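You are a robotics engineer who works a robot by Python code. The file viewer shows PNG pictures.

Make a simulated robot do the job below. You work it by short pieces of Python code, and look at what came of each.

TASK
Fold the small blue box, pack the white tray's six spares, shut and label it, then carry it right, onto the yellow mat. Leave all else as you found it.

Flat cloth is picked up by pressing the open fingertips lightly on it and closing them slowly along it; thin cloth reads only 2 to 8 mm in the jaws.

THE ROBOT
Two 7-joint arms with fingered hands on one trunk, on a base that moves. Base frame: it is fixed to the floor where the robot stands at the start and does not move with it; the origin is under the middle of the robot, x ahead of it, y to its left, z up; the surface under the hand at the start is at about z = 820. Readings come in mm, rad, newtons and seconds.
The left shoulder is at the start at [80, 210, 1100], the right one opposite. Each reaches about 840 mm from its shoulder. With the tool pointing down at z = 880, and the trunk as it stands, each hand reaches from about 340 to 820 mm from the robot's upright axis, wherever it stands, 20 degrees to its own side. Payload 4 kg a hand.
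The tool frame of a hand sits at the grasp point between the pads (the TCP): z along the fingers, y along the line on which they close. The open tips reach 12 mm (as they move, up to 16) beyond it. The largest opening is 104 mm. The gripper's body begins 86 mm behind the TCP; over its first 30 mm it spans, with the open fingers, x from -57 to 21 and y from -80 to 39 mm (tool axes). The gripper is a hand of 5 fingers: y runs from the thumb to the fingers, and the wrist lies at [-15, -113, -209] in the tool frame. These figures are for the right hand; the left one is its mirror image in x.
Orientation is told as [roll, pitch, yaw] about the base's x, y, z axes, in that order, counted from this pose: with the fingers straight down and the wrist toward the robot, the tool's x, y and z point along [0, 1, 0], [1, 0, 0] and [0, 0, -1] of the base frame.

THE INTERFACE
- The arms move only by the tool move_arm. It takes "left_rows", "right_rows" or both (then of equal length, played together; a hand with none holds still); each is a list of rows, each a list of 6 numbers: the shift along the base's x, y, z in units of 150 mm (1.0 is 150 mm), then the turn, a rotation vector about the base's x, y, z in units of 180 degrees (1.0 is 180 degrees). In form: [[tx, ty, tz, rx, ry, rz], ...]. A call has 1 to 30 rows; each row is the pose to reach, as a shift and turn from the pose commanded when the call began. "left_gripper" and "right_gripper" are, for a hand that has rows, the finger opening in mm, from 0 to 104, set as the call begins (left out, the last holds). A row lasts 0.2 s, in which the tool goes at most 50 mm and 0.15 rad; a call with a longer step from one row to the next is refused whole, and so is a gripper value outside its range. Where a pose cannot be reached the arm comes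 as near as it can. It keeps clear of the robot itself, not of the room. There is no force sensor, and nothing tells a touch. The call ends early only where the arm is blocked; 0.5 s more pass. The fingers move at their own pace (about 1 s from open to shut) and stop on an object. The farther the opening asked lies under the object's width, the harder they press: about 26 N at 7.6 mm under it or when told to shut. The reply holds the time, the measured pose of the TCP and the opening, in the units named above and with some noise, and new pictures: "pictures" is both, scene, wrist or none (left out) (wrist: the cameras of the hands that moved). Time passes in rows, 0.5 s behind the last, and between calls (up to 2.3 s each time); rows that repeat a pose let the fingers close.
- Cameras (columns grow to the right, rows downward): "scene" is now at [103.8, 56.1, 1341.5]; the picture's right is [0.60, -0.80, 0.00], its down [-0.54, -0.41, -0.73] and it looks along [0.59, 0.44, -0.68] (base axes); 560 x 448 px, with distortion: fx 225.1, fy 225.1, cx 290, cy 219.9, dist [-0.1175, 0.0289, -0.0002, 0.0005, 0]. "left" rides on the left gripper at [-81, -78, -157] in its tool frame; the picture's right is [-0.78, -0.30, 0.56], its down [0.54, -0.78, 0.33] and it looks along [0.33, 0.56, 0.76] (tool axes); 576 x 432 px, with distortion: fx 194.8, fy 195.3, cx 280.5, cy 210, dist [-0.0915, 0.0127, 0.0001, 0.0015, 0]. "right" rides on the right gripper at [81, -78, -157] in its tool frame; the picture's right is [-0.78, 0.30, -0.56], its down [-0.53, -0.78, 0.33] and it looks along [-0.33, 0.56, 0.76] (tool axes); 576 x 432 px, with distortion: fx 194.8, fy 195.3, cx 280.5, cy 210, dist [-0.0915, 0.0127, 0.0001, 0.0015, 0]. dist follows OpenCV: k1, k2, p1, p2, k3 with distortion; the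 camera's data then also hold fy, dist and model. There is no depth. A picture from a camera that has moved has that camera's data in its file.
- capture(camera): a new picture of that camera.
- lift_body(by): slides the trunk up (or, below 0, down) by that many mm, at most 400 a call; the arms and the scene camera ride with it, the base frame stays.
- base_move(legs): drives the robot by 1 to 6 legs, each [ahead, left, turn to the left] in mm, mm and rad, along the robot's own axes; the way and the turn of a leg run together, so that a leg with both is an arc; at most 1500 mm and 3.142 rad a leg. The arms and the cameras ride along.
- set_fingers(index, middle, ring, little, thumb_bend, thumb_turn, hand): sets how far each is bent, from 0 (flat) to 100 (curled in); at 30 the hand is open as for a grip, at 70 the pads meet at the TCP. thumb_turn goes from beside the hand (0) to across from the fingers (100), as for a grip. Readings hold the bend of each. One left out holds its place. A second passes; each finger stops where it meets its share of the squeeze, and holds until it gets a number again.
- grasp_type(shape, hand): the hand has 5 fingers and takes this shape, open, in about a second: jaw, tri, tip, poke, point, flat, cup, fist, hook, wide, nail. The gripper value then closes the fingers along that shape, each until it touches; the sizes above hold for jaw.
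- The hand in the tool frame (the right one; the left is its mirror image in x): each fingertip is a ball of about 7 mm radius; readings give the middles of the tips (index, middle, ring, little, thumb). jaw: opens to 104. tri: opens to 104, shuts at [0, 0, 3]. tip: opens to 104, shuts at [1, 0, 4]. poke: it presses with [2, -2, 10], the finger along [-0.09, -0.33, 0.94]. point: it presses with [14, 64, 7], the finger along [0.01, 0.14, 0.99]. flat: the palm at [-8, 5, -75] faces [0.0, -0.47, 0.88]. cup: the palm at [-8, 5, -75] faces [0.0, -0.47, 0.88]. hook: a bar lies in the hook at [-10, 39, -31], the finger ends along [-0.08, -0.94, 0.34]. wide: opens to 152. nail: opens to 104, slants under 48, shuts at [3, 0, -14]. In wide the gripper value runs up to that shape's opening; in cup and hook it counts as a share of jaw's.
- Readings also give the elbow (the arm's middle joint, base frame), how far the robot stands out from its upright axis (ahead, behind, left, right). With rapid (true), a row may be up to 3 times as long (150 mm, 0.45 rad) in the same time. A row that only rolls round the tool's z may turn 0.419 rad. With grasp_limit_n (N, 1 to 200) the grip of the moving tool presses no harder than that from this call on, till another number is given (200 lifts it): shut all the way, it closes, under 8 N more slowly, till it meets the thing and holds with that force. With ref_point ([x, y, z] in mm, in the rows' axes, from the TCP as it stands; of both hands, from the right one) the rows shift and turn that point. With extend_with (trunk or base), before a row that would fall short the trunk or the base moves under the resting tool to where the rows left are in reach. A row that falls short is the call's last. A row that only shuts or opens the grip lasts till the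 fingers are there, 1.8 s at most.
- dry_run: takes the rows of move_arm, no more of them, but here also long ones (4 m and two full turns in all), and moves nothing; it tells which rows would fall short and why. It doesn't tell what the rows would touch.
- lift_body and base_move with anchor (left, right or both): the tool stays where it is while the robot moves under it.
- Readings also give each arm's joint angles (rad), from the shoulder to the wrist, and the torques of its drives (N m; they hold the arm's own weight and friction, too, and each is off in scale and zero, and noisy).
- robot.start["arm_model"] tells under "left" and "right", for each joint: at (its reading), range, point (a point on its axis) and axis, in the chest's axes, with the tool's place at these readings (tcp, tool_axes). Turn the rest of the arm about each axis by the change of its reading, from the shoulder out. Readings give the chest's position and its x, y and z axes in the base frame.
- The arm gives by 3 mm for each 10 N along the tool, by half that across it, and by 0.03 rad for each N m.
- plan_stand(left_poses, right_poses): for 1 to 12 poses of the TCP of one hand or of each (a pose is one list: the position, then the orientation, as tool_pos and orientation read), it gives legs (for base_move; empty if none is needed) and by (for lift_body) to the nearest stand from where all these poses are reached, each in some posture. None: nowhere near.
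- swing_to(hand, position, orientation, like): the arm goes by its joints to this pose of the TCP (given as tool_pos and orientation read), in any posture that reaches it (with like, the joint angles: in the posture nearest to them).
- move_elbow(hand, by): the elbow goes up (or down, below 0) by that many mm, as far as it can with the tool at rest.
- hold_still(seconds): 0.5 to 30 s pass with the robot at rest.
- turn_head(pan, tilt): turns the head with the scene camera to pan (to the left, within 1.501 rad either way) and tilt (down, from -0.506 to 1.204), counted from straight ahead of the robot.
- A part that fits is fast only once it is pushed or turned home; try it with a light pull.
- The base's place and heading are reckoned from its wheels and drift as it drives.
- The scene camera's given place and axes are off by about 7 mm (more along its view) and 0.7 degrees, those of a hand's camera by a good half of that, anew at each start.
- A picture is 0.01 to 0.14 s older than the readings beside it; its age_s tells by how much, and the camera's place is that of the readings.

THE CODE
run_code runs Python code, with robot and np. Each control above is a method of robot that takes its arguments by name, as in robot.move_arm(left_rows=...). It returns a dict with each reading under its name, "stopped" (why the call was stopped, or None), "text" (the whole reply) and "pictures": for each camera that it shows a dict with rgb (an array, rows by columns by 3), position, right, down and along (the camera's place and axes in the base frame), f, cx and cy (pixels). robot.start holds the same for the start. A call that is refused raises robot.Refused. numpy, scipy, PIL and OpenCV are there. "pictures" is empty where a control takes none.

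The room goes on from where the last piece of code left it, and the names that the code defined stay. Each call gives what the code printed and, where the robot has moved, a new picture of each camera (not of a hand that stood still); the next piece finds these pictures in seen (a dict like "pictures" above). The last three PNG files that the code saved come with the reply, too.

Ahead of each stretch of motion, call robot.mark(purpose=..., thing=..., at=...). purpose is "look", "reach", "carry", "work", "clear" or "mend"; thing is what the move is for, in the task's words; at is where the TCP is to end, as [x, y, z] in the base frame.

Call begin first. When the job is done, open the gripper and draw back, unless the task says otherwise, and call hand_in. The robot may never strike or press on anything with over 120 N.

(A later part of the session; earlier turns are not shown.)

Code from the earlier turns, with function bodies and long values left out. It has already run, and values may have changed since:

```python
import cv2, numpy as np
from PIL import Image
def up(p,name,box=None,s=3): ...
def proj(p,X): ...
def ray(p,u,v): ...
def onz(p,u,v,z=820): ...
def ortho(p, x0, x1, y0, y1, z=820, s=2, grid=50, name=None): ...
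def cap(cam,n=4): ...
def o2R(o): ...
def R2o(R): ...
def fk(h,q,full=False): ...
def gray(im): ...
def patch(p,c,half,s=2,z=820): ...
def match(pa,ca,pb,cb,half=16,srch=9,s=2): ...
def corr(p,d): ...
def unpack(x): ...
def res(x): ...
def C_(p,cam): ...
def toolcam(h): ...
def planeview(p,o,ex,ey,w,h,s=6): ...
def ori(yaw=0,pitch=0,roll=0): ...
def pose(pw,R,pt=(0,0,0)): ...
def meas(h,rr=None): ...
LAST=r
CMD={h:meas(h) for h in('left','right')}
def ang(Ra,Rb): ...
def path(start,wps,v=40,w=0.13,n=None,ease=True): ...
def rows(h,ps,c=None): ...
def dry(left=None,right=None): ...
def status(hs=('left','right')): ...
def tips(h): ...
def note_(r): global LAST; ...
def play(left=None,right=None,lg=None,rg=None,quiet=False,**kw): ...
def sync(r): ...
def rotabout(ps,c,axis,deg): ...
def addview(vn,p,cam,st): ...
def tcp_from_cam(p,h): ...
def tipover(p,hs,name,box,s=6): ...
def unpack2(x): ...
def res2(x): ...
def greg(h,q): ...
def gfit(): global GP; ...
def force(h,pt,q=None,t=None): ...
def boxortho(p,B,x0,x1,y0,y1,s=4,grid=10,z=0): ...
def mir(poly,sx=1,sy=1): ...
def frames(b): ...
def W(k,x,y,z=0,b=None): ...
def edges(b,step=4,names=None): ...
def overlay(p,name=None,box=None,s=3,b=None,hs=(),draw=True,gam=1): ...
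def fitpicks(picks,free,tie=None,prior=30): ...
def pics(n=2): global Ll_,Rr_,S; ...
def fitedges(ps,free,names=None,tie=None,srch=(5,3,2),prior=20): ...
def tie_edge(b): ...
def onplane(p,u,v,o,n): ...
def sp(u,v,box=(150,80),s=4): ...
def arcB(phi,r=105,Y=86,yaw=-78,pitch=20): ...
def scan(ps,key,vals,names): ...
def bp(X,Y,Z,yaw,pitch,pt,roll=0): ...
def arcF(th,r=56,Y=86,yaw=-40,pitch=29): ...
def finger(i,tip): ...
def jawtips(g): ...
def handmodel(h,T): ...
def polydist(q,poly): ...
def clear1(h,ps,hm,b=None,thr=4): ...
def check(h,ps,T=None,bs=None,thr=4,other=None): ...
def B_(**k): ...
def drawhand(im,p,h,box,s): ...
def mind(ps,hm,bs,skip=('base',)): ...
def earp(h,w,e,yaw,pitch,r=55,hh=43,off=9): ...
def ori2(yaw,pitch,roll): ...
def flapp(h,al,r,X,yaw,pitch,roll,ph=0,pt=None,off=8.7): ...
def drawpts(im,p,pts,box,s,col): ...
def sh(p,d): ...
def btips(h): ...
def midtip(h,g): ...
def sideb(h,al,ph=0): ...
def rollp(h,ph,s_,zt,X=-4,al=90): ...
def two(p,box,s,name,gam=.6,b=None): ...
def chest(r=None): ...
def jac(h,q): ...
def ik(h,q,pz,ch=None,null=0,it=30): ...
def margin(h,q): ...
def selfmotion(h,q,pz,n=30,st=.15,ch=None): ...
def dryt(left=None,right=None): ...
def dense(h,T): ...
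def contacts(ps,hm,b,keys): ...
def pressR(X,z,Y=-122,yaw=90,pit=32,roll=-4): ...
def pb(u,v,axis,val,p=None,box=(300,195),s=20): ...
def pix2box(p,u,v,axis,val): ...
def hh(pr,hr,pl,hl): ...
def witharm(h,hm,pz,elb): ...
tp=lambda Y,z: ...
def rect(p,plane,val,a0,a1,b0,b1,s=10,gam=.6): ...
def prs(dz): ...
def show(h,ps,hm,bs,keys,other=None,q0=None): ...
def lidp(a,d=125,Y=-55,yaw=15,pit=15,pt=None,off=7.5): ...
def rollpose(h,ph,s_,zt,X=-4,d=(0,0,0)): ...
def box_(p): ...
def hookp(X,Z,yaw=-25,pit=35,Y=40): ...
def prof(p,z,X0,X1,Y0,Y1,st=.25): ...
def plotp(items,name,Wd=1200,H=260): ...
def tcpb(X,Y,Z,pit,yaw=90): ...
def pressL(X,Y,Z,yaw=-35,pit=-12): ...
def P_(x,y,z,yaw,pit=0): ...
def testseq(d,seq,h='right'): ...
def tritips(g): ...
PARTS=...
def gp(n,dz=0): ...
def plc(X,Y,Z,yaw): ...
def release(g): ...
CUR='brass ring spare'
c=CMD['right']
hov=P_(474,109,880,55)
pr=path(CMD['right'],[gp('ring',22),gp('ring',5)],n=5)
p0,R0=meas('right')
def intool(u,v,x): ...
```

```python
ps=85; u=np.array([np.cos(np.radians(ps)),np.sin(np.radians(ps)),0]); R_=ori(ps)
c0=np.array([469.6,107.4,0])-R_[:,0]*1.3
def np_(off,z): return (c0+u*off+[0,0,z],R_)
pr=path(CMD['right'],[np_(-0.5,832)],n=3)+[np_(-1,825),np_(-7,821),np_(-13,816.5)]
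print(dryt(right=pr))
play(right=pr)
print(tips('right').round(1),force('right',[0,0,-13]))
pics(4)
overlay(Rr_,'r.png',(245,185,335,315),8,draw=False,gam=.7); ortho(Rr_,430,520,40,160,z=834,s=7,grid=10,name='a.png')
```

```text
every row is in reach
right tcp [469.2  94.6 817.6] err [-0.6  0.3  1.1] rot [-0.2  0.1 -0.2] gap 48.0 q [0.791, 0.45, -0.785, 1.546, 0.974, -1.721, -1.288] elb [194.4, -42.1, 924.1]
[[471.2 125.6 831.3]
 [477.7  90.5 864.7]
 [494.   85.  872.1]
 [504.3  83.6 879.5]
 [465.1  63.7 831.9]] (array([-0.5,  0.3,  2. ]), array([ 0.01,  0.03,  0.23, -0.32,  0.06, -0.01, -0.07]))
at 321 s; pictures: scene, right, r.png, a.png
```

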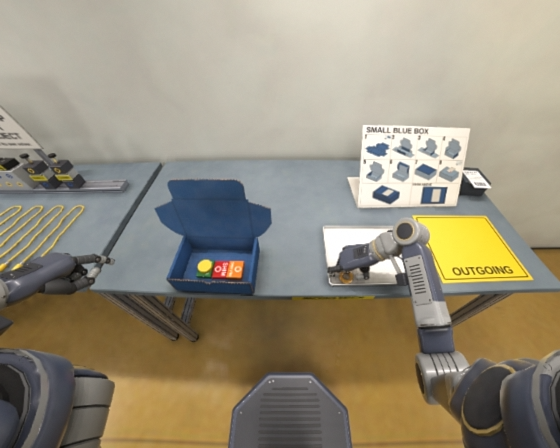

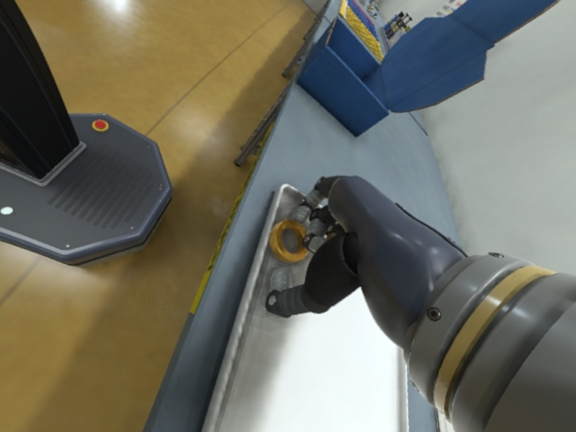

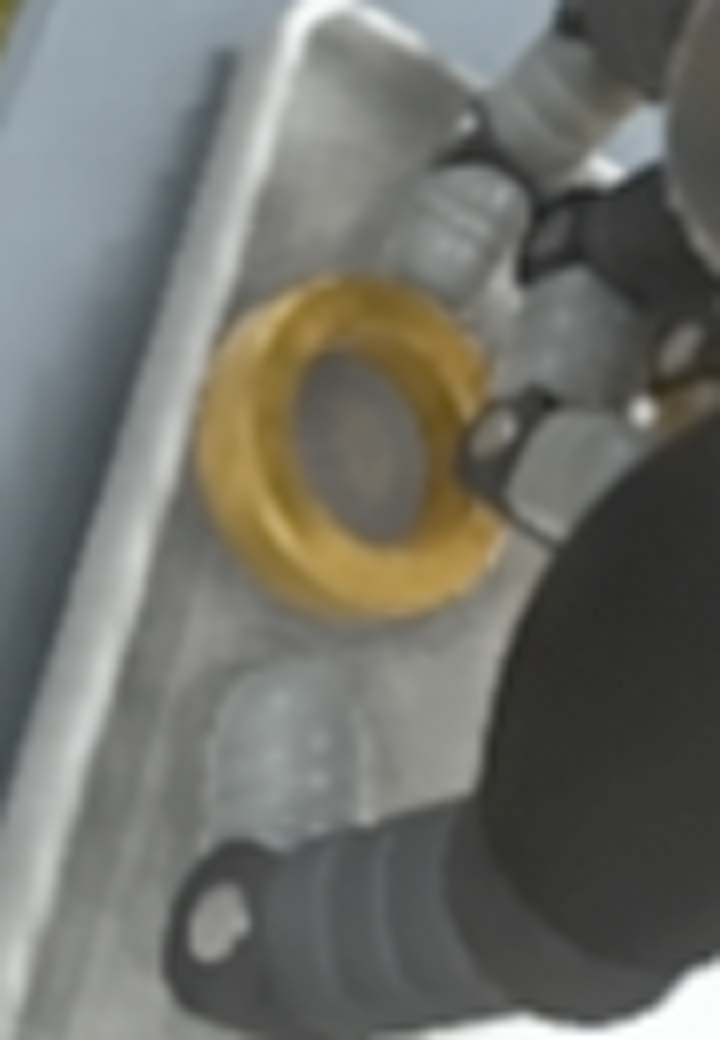

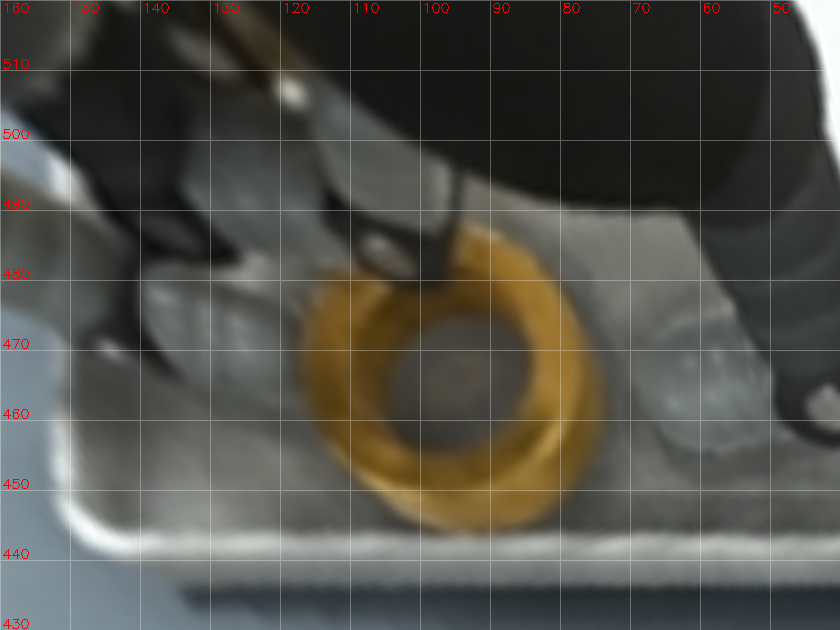

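```python
c=CMD['right']
play(right=[c],rg=0,grasp_limit_n=7)
print(tips('right').round(1)[[0,4]])
play(right=[sh(c,(0,0,z)) for z in (6,14,22)])
print(tips('right').round(1)[[0,4]])
pics(4)
overlay(Rr_,'r.png',(245,185,335,315),8,draw=False,gam=.7)
```

```text
right tcp [470.7  95.5 816.5] err [0.9 1.2 0. ] rot [-0.2  0.1 -0.2] gap 38.7 q [0.791, 0.45, -0.785, 1.545, 0.974, -1.721, -1.288] elb [194.4, -42.1, 924.1]
[[471.9 119.9 830.8]
 [466.1  68.8 832.2]]
right tcp [470.1  94.5 840.9] err [0.3 0.2 2.4] rot [-0.1  0.1 -0.1] gap 34.3 q [0.778, 0.482, -0.768, 1.588, 1.0, -1.765, -1.234] elb [198.9, -45.7, 926.8]
[[470.4 117.8 854.8]
 [467.1  68.7 855.9]]
at 323 s; pictures: scene, right, r.png
```

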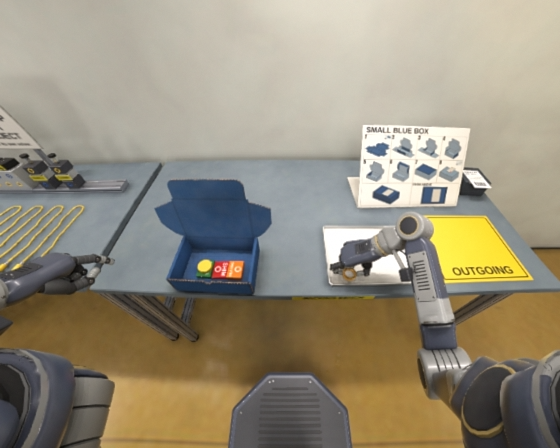

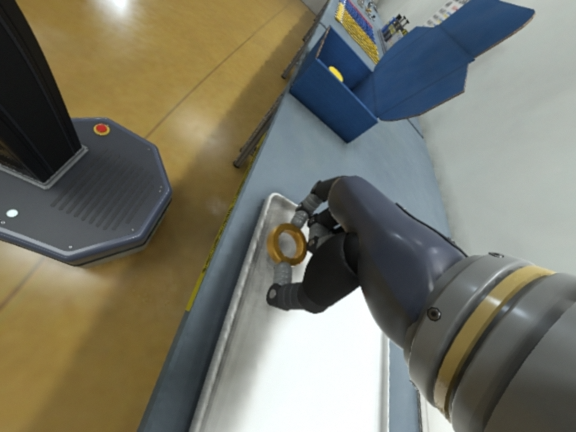

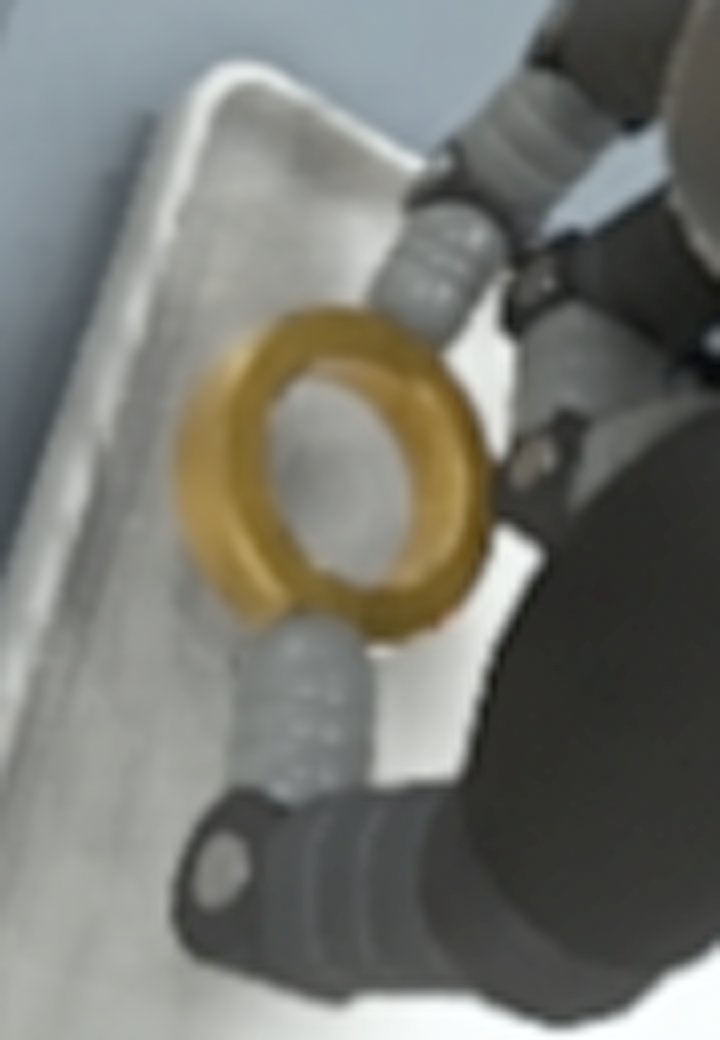

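```python
def nailmodel(g):
    T=np.array([[1.3,6+g/2,-13],[-9,-5,-48],[-25,-7.5,-56],[-36,-8,-63],[1.3,-7.3-g/2,-14.2]])
    nm,P0,rad=handmodel('right',T); ex=[[1.3,-31-g/2,-28],[1.3,-20-g/2,-21],[2,-28-g/2,-45],[2,-24-g/2,-62],[1.3,19+g/2,-20],[3,33+g/2,-42]]
    return nm+['thIP','thD2','thP2','thM2','iDIP','iPIP'],np.vstack([P0,ex]),np.r_[rad,10,8,11,13,8,9]
hm=nailmodel(48)
car=path(CMD['right'],[P_(472,130,880,78),P_(478,220,905,62),plc(-12,-130,100,42),plc(-6,-58,88,33),plc(-6,-53,50,32),plc(-6,-53,10,32)],v=34)
print(len(car),dryt(right=car))
for i,p in enumerate(car):
    o=clear1('right',p,hm,None,7)
    if o: print(i,o)
```

```text
15 every row is in reach
at 323 s; pictures: scene
```

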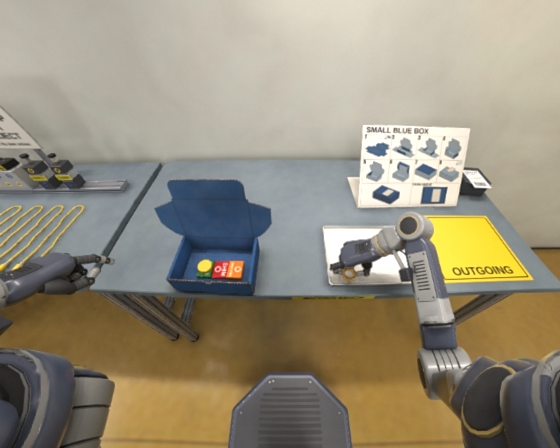

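```python
robot.mark(purpose='carry',thing=CUR,at=car[-1][0].round().tolist())
play(right=car)
print(btips('right'),force('right',[0,0,-13]))
pics(3); overlay(Rr_,'r.png',(180,110,400,350),4,draw=False,gam=.7)
```

```text
right tcp [484.  428.9 834.7] err [-1.9 -0.1  2.8] rot [-0.2 -0.   0.4] gap 34.5 q [-0.265, 0.679, -0.911, 1.377, 0.143, -1.283, 0.661] elb [296.4, 86.0, 959.8]
[[ 10.7 -39.1  26.7]
 [ -4.7 -61.3  71. ]
 [  1.4 -76.9  78.3]
 [  6.4 -87.   82.2]
 [-30.3 -66.4  27.7]] (array([1.2, 0.8, 0.3]), array([-0.68,  0.67, -0.19, -0.56, -0.03, -0.11, -0.03]))
at 326 s; pictures: scene, right, r.png
```

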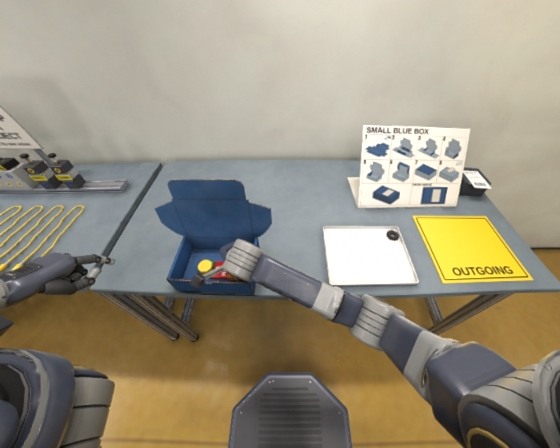

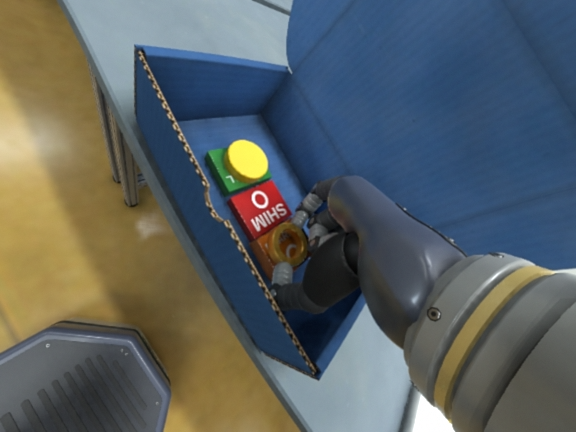

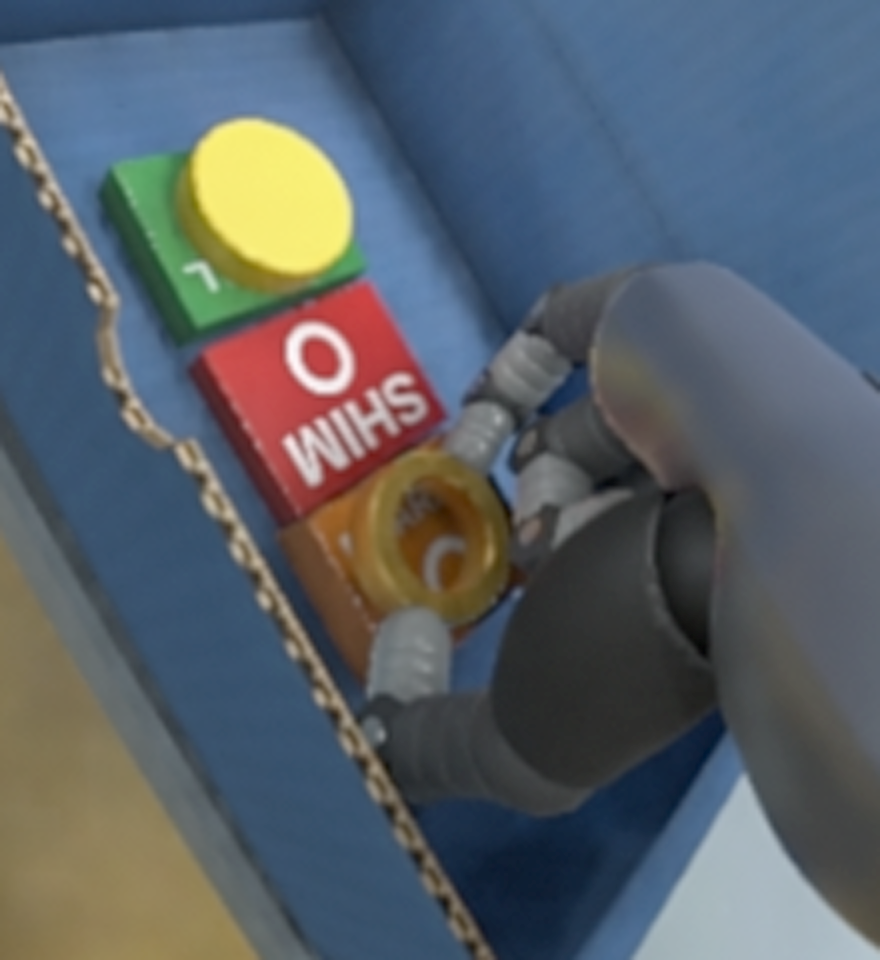

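```python
c=CMD['right']; c2=sh(c,(0,0,-1.5))
robot.mark(purpose='clear',thing=CUR,at=plc(-6,-60,92,30)[0].round().tolist())
play(right=[c2,c2]+path(c2,[plc(-5,-53,50,32),plc(-6,-60,92,30)],v=36,ease=False),rg=47,quiet=True)
CUR='black gear spare'
hov=P_(617,-89,868,0)
pr=path(CMD['right'],[plc(-6,-150,100,25),P_(590,0,900,6),hov],v=40)
print(len(pr),dryt(right=pr))
robot.mark(purpose='reach',thing=CUR,at=[612,-90,835])
play(right=pr)
note_(robot.grasp_type(shape='tri',hand='right'))
pics(5)
ortho(Rr_,570,690,-135,-35,z=835.5,s=8,grid=10,name='a.png'); overlay(Rr_,'r.png',(150,100,420,380),3,draw=False); print(Rr_['position'])
Image.fromarray(rect(S,'z',27,-90,90,-125,125,4)).save('s.png')
```

```text
16 every row is in reach
right tcp [617.6 -89.5 870.4] err [ 0.6 -0.5  2.4] rot [-0.1  0.1 -0.1] gap 47.4 q [0.744, 0.637, -0.525, 1.408, 0.433, -1.319, -0.164] elb [236.1, -64.0, 949.8]
[ 538.6476   -6.7662 1026.7429]
at 334 s; pictures: scene, right, a.png, r.png, s.png
```

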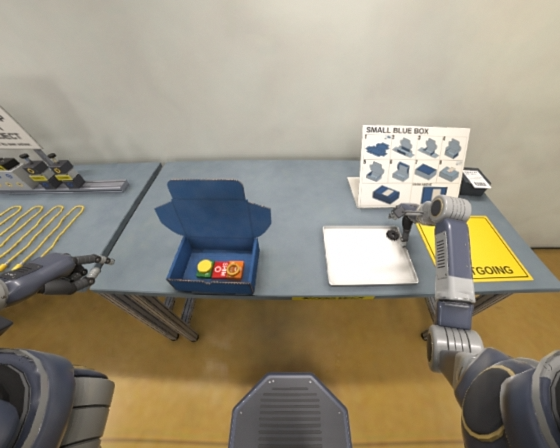

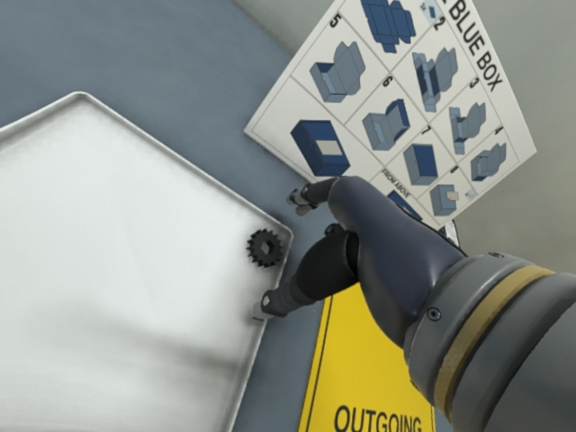

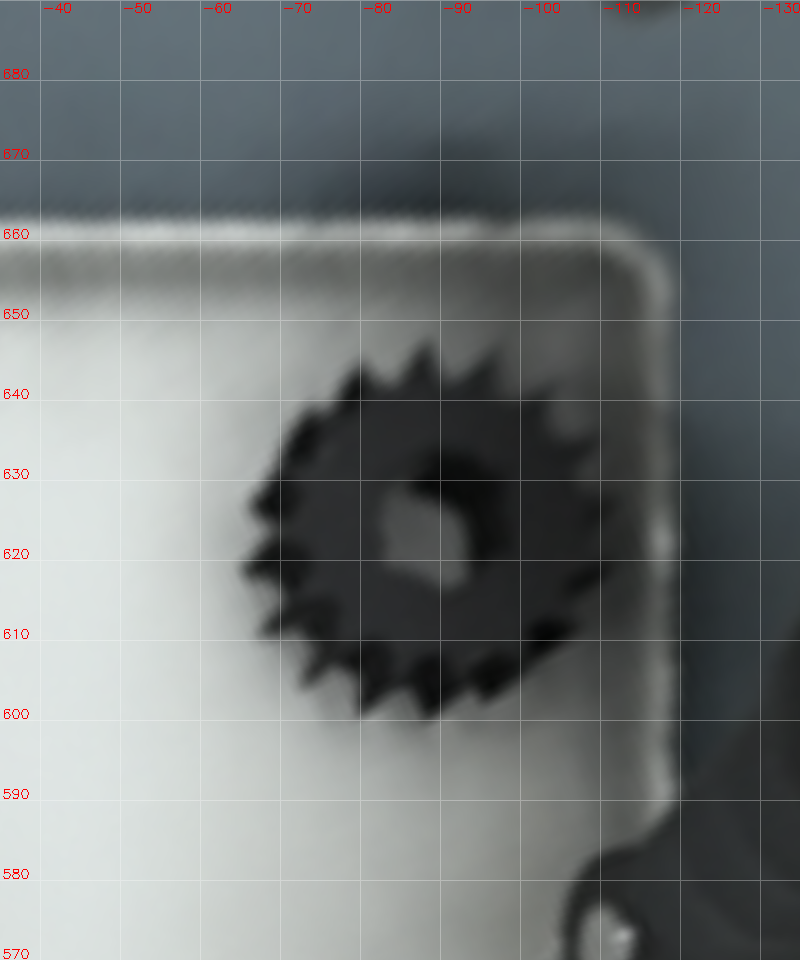

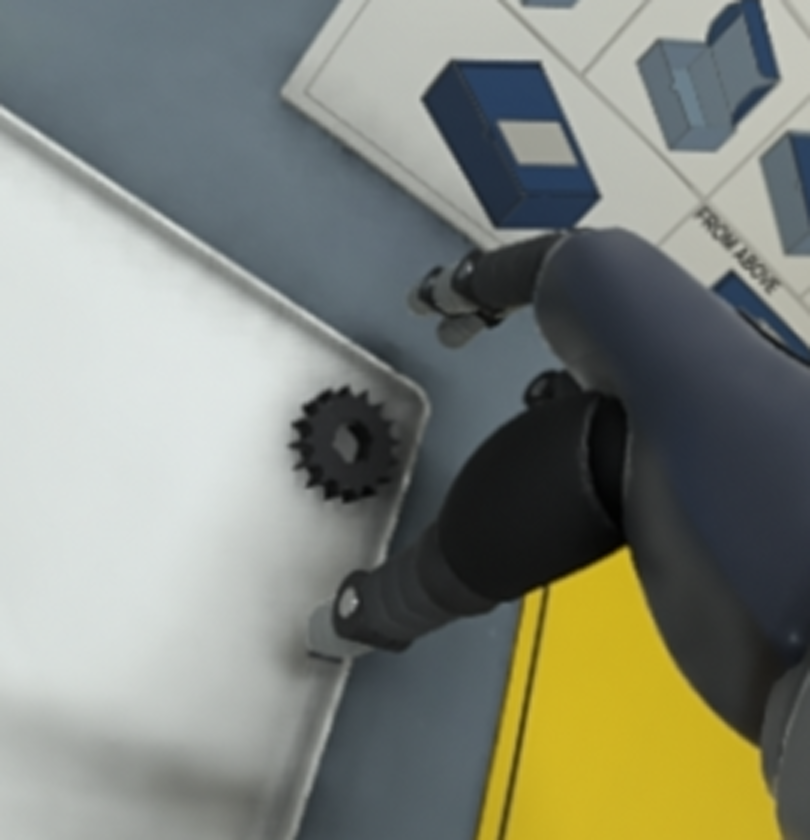

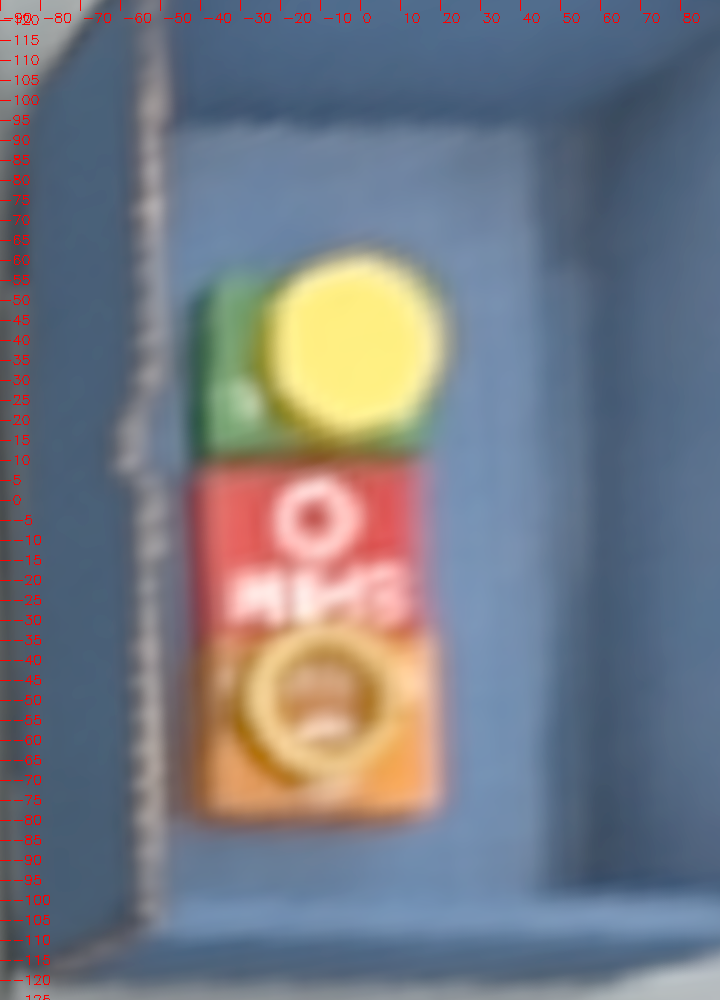

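```python
def gq(x,z): return P_(x,-90,z,0)
pr=path(CMD['right'],[gq(621,858),gq(621,846)],n=4)+[gq(620.5,840.5),gq(616,836),gq(612,833)]
play(right=pr,rg=52,grasp_limit_n=12)
print(tips('right').round(1)[[0,1,4]],force('right',[0,0,0]))
pics(2); a=overlay(Rr_,None,(235,190,325,310),6,draw=False,gam=.6)
c=CMD['right']
play(right=[c],rg=0)
print(tips('right').round(1)[[0,1,4]])
play(right=[sh(c,(0,0,z)) for z in (4,11,19)])
print(tips('right').round(1)[[0,1,4]])
pics(3); b=overlay(Rr_,None,(235,190,325,310),6,draw=False,gam=.6)
Image.fromarray(np.hstack([a,b])).save('r.png')
```

```text
right tcp [612.8 -90.5 835.6] err [ 0.8 -0.5  2.6] rot [-0.1 -0.3 -0.2] gap 51.6 q [0.754, 0.569, -0.529, 1.374, 0.415, -1.225, -0.206] elb [221.0, -52.9, 938.9]
[[647.4 -83.  832.3]
 [644.9 -99.7 832.6]
 [578.6 -90.5 832.4]] (array([-1.3, -0.5,  4.3]), array([-0.25,  0.53, -0.33, -0.32, -0.03, -0.07, -0.09]))
right tcp [613.1 -90.4 835.9] err [ 1.1 -0.4  2.9] rot [-0.2 -0.1 -0.1] gap 41.9 q [0.754, 0.572, -0.529, 1.374, 0.415, -1.232, -0.204] elb [222.6, -53.3, 939.8]
[[640.3 -81.1 831.4]
 [638.4 -98.9 832.1]
 [583.  -90.2 833.1]]
right tcp [611.7 -89.5 852.3] err [-0.3  0.5  0.3] rot [-0.1  0.2 -0.2] gap 32.5 q [0.771, 0.602, -0.555, 1.405, 0.433, -1.281, -0.175] elb [226.4, -63.0, 940.4]
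[[635.7 -79.4 848.7]
 [632.6 -98.4 849.1]
 [584.7 -89.7 849.1]]
at 337 s; pictures: scene, right, r.png
```

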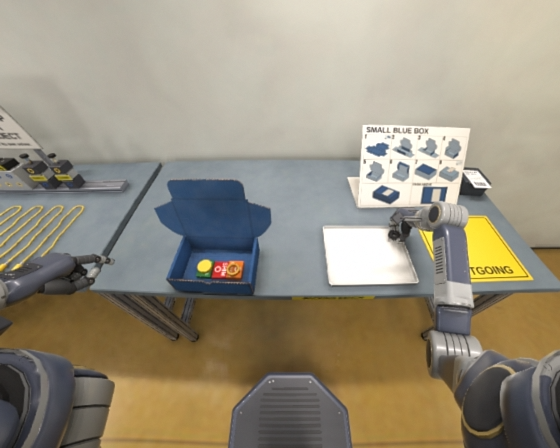

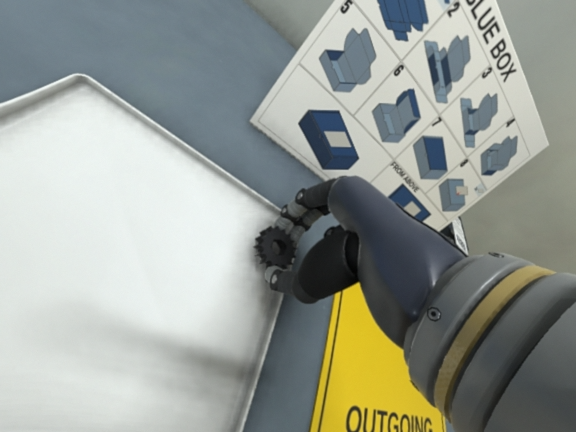

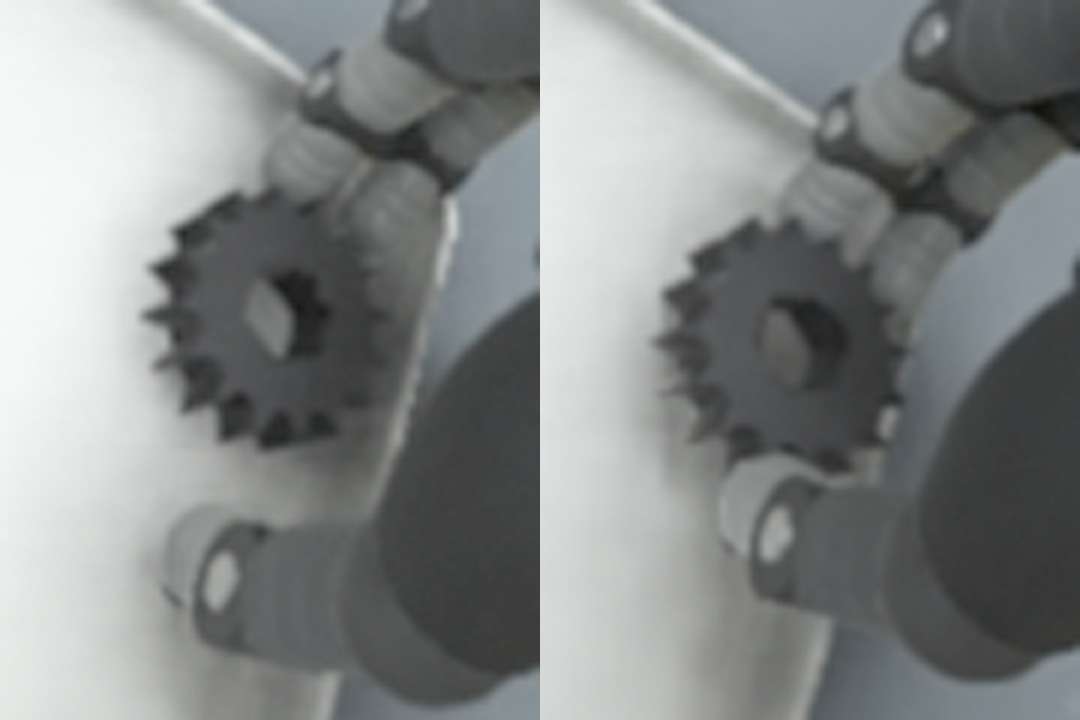

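```python
hov=plc(-6,-7,46,0)
car=path(CMD['right'],[P_(600,-50,880,0),P_(530,150,915,2),plc(-10,-130,114,3),plc(-7,-22,104,1),plc(-6,-7,66,0),hov],v=36)
print(len(car),dryt(right=car)); check('right',car,T=tritips(40),thr=6)
robot.mark(purpose='carry',thing=CUR,at=plc(-6,-7,26,0)[0].round().tolist())
play(right=car)
pics(3)
Image.fromarray(np.hstack([rect(Rr_,'z',26,-60,60,-90,80,5),rect(Rr_,'z',46,-60,60,-90,80,5)])).save('c.png')
print(btips('right'),box_(Rr_['position']))
```

```text
21 every row is in reach
right tcp [486.7 475.6 871.5] err [-0.1  0.6  3.6] rot [-0.1  0.1 -0. ] gap 0.0 q [-0.625, 0.909, -0.789, 1.077, -0.021, -1.599, 1.272] elb [312.7, 172.0, 1004.6]
[[ -3.6   3.1  45.8]
 [ -4.7 -15.8  46.8]
 [-10.4 -31.1 115.9]
 [-11.6 -43.7 120.9]
 [-10.2  -6.5  48. ]] [-84.2  76.3 204.3]
at 343 s; pictures: scene, right, c.png
```

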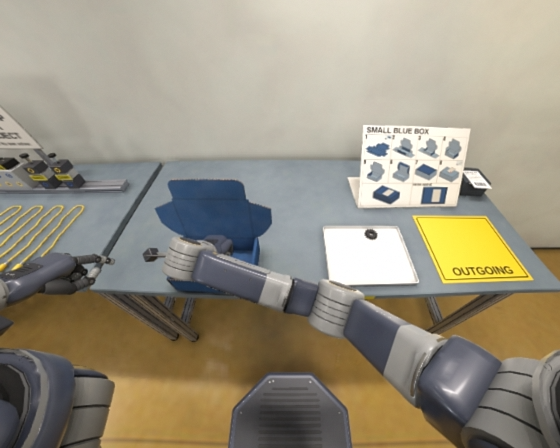

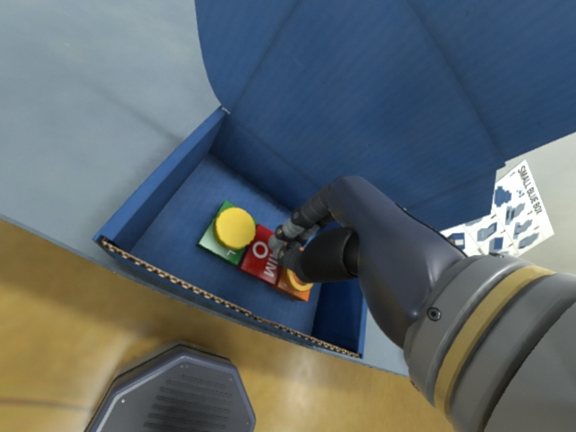

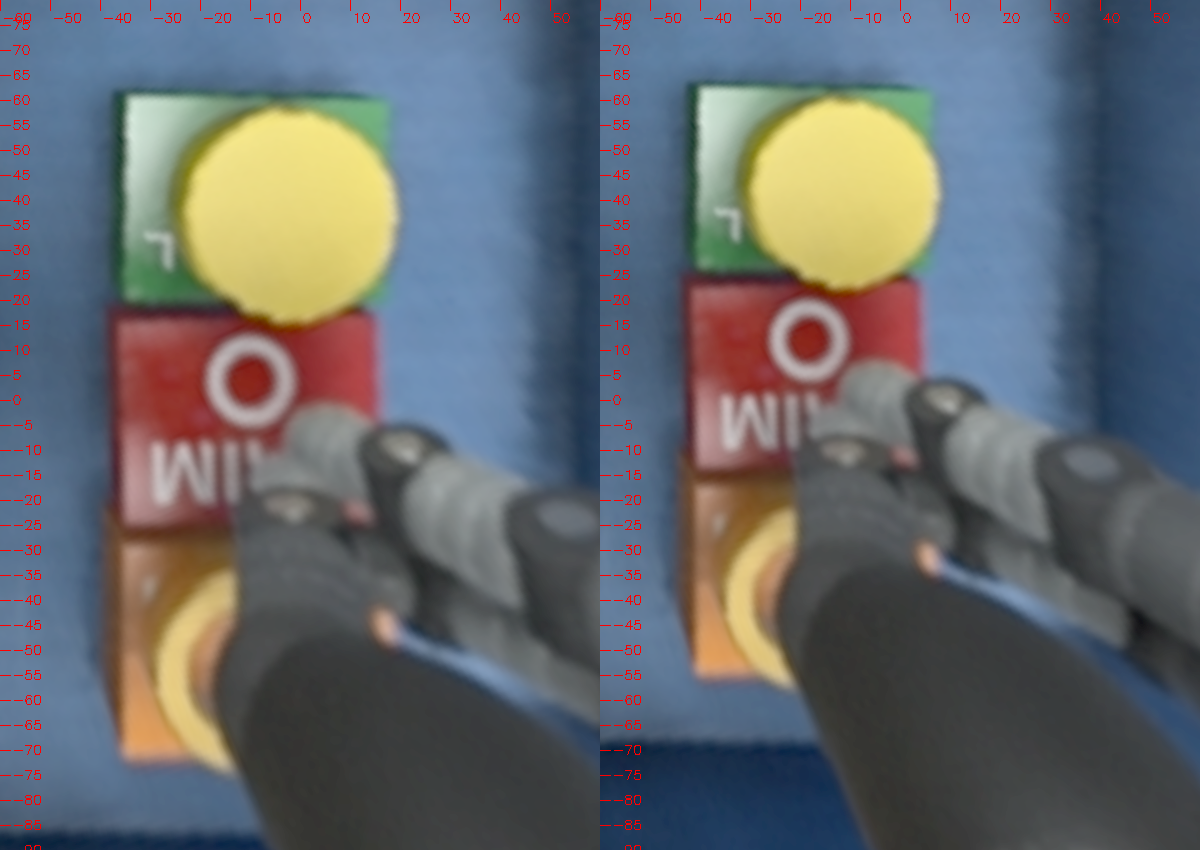

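```python
pics(4); ortho(S,580,680,-70,40,z=834,s=6,grid=10,name='s.png')
gc=onz(S,371,233.5,834); print(gc)
hov=P_(gc[0]-1,gc[1],872,72)
pr=path(CMD['right'],[plc(-7,-9,70,0),plc(-8,-24,104,2),plc(-8,-140,110,15),P_(590,80,905,55),hov],v=40)
print(len(pr),dryt(right=pr)); check('right',pr,thr=5)
robot.mark(purpose='mend',thing=CUR,at=[round(gc[0]),round(gc[1]),818])
play(right=pr)
note_(robot.grasp_type(shape='nail',hand='right'))
pics(5)
ortho(Rr_,580,680,-70,40,z=834,s=8,grid=10,name='a.png'); print(Rr_['position'])
```

```text
[627.952  -13.3038 834.    ]
17 every row is in reach
right tcp [629.3 -15.5 869.5] err [ 2.3 -2.2 -2.5] rot [ 0.1 -0.1 -0.1] gap 0.0 q [0.597, 0.984, -0.588, 0.836, 1.124, -1.592, -1.363] elb [315.0, -89.4, 1019.9]
[ 523.2209  -65.0141 1026.8498]
at 356 s; pictures: scene, right, s.png, a.png
```

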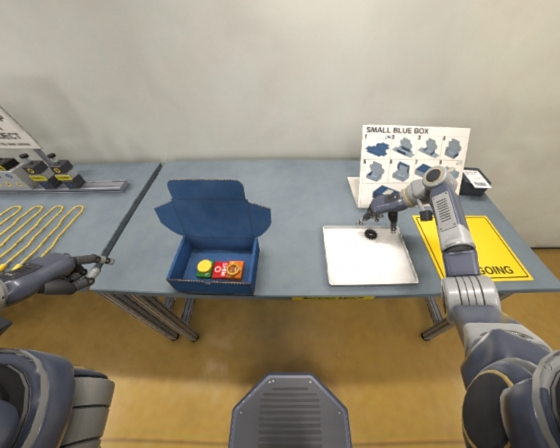

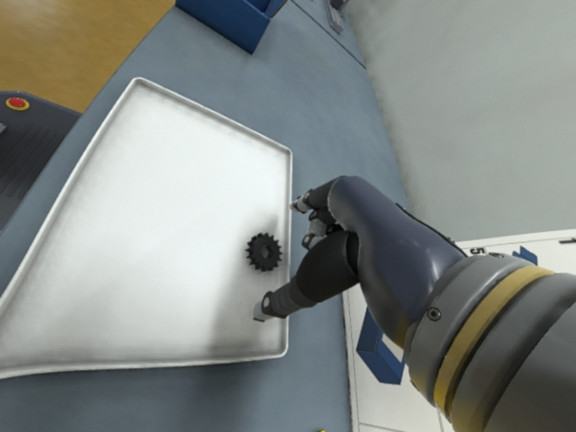

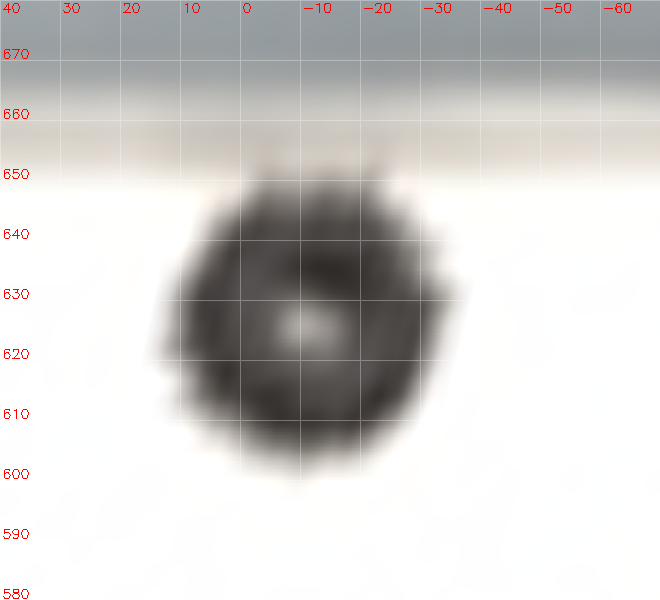

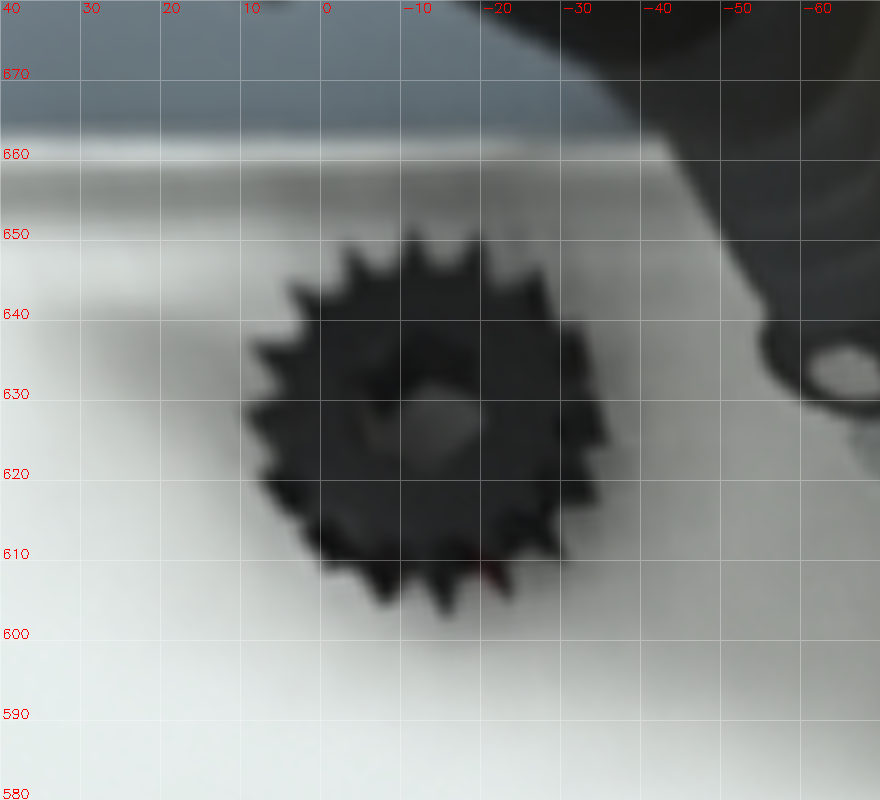

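```python
ps=72; u=np.array([np.cos(np.radians(ps)),np.sin(np.radians(ps)),0]); R_=ori(ps)
c0=np.array([629.3,-12.3,0])-R_[:,0]*1.3
pr=path(CMD['right'],[np_(0.6,850),np_(0.6,829.5)],n=5)
play(right=pr,rg=48)
print(tips('right').round(1)[[0,4]],tips('right')[[0,4]].mean(0))
pics(4)
Image.fromarray(np.hstack([ortho(Rr_,590,670,-60,35,z=834,s=6,grid=10),ortho(Rr_,590,670,-60,35,z=844,s=6,grid=10)])).save('a.png')
```

```text
right tcp [629.6 -12.  829.3] err [-1.1  0.1 -0.2] rot [ 0.1  0.  -0.1] gap 53.2 q [0.574, 0.944, -0.588, 0.759, 1.107, -1.515, -1.435] elb [310.3, -83.3, 1012.1]
[[638.2  17.7 840.3]
 [618.  -42.5 840. ]] [628.1  -12.4  840.15]
at 359 s; pictures: scene, right, a.png
```

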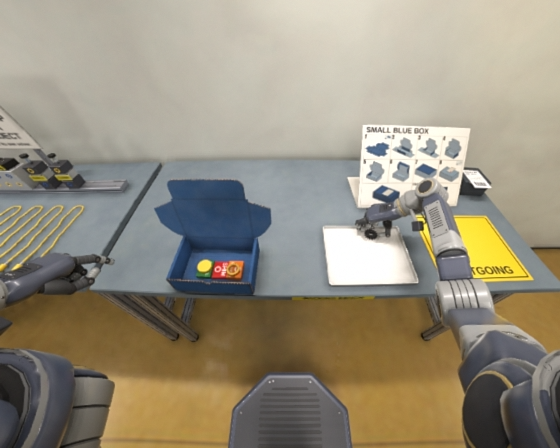

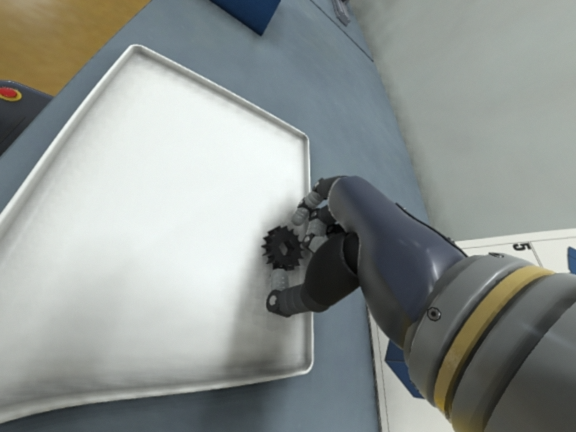

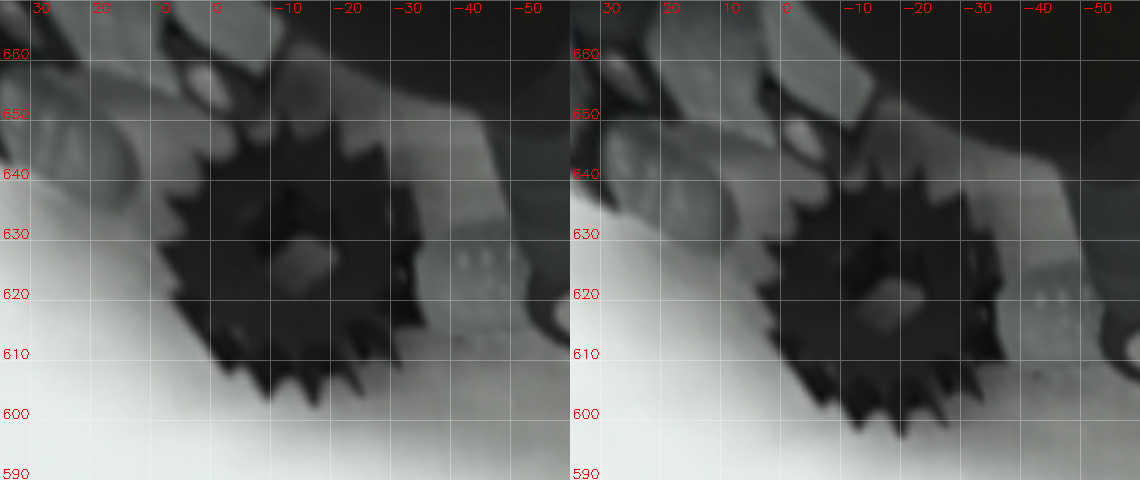

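```python
c0=c0+[1.5,-0.5,0]
play(right=[np_(0.6,823),np_(0.6,816)])
print(tips('right').round(1)[[0,4]],force('right',[0,0,-13]))
if tips('right')[[0,4],2].max()<834:
    c=CMD['right']
    play(right=[c],rg=0,grasp_limit_n=8)
    play(right=[sh(c,(0,0,z)) for z in (5,13,21)])
    print(tips('right').round(1)[[0,4]])
pics(4)
overlay(Rr_,'r.png',(245,185,335,315),8,draw=False,gam=.5)
```

```text
right tcp [632.3 -11.1 818.2] err [0.1 1.5 2.2] rot [ 0.1 -0.1 -0.1] gap 47.4 q [0.56, 0.944, -0.585, 0.712, 1.107, -1.487, -1.468] elb [312.7, -76.6, 1008.6]
[[642.1  20.1 832. ]
 [621.3 -39.7 833.1]] (array([-0.3, -1. ,  3.2]), array([-0.13,  0.18, -0.3 , -0.02, -0.03, -0.01,  0.01]))
right tcp [632.5 -11.  817.7] err [0.3 1.6 1.7] rot [ 0.1 -0.1 -0.1] gap 41.3 q [0.56, 0.944, -0.585, 0.709, 1.108, -1.487, -1.47] elb [314.9, -81.9, 1010.2]
right tcp [633.1 -12.2 837.9] err [0.9 0.4 0.9] rot [-0.1 -0.  -0.2] gap 38.0 q [0.565, 0.963, -0.578, 0.747, 1.107, -1.524, -1.429] elb [315.7, -83.3, 1017.0]
[[639.3  13.1 852. ]
 [622.5 -38.  853. ]]
at 362 s; pictures: scene, right, r.png
```

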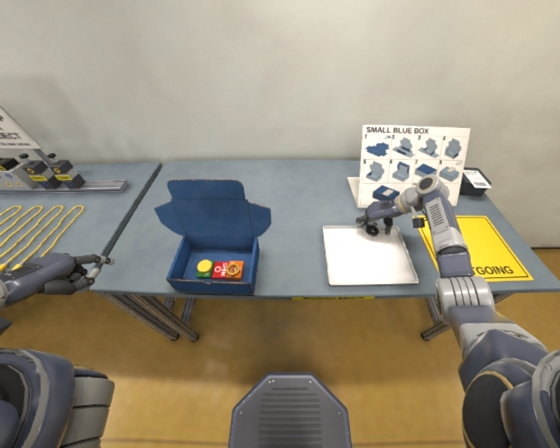

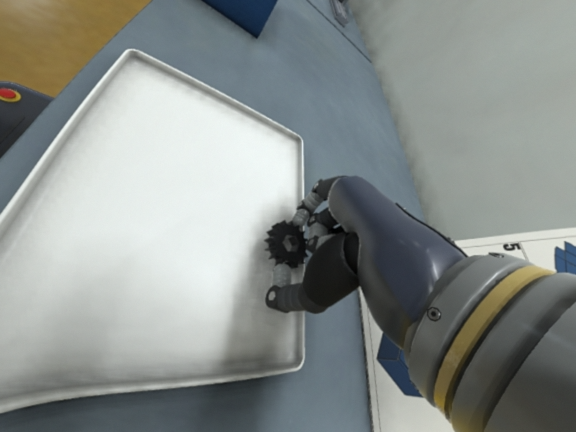

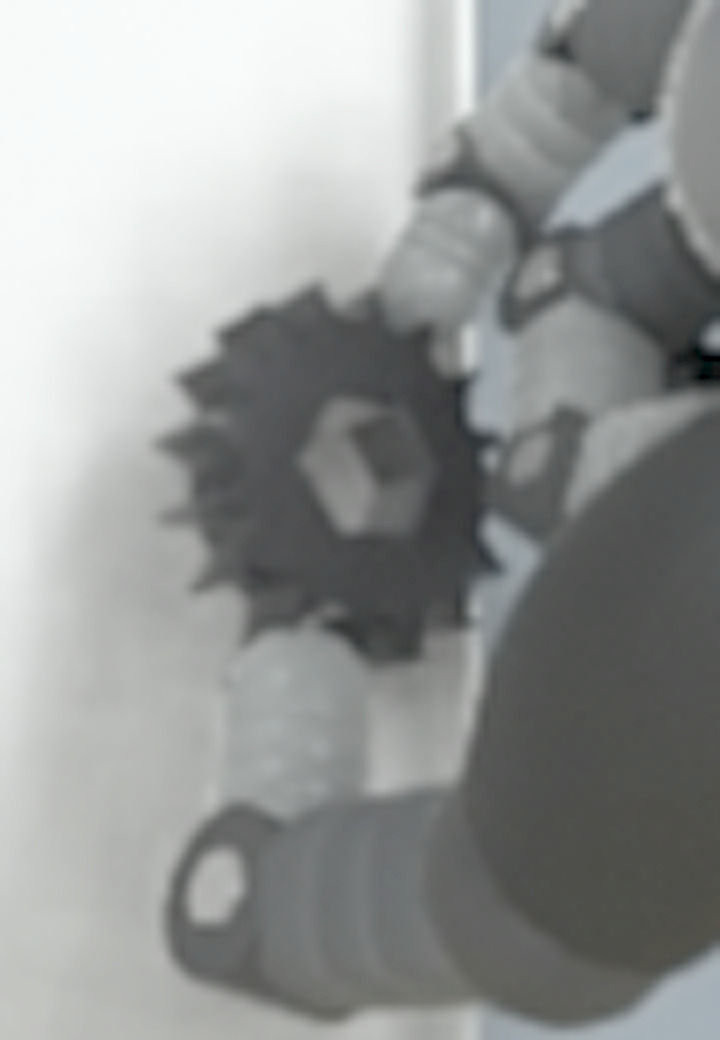

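```python
hov=plc(-3,-8.5,27,3)
car=path(CMD['right'],[P_(610,50,865,64),P_(540,220,900,36),plc(-4,-130,98,16),plc(-3,-24,90,5),plc(-3,-8.5,55,3),hov],v=32)
print(len(car),dryt(right=car)); hm=nailmodel(48)
for i,p in enumerate(car+[plc(-3,-8.5,7.5,3)]):
    o=clear1('right',p,hm,None,7)
    if o: print(i,o)
robot.mark(purpose='carry',thing=CUR,at=plc(-3,-8,7.5,3)[0].round().tolist())
play(right=car)
pics(3)
Image.fromarray(np.hstack([rect(Rr_,'z',27,-60,60,-90,80,5),rect(Rr_,'z',46,-60,60,-90,80,5)])).save('c.png')
print(btips('right'),box_(Rr_['position']))
```

```text
21 every row is in reach
19 {'F': ('thIP', 6.5)}
20 {'F': ('thIP', 4.5)}
21 {'F': ('thIP', 4.8)}
right tcp [490.8 470.8 847.7] err [ 1.  -2.6 -1.2] rot [0.1 0.2 0. ] gap 37.8 q [-0.602, 0.857, -0.782, 1.079, -0.038, -1.517, 1.223] elb [305.3, 166.0, 992.8]
[[ 24.   -7.7  39.8]
 [ -2.4 -20.3  84.8]
 [ -5.5 -36.1  90.8]
 [ -6.1 -48.6  96.2]
 [-29.9 -11.3  41.5]] [-85.5  67.6 182.1]
at 367 s; pictures: scene, right, c.png
```

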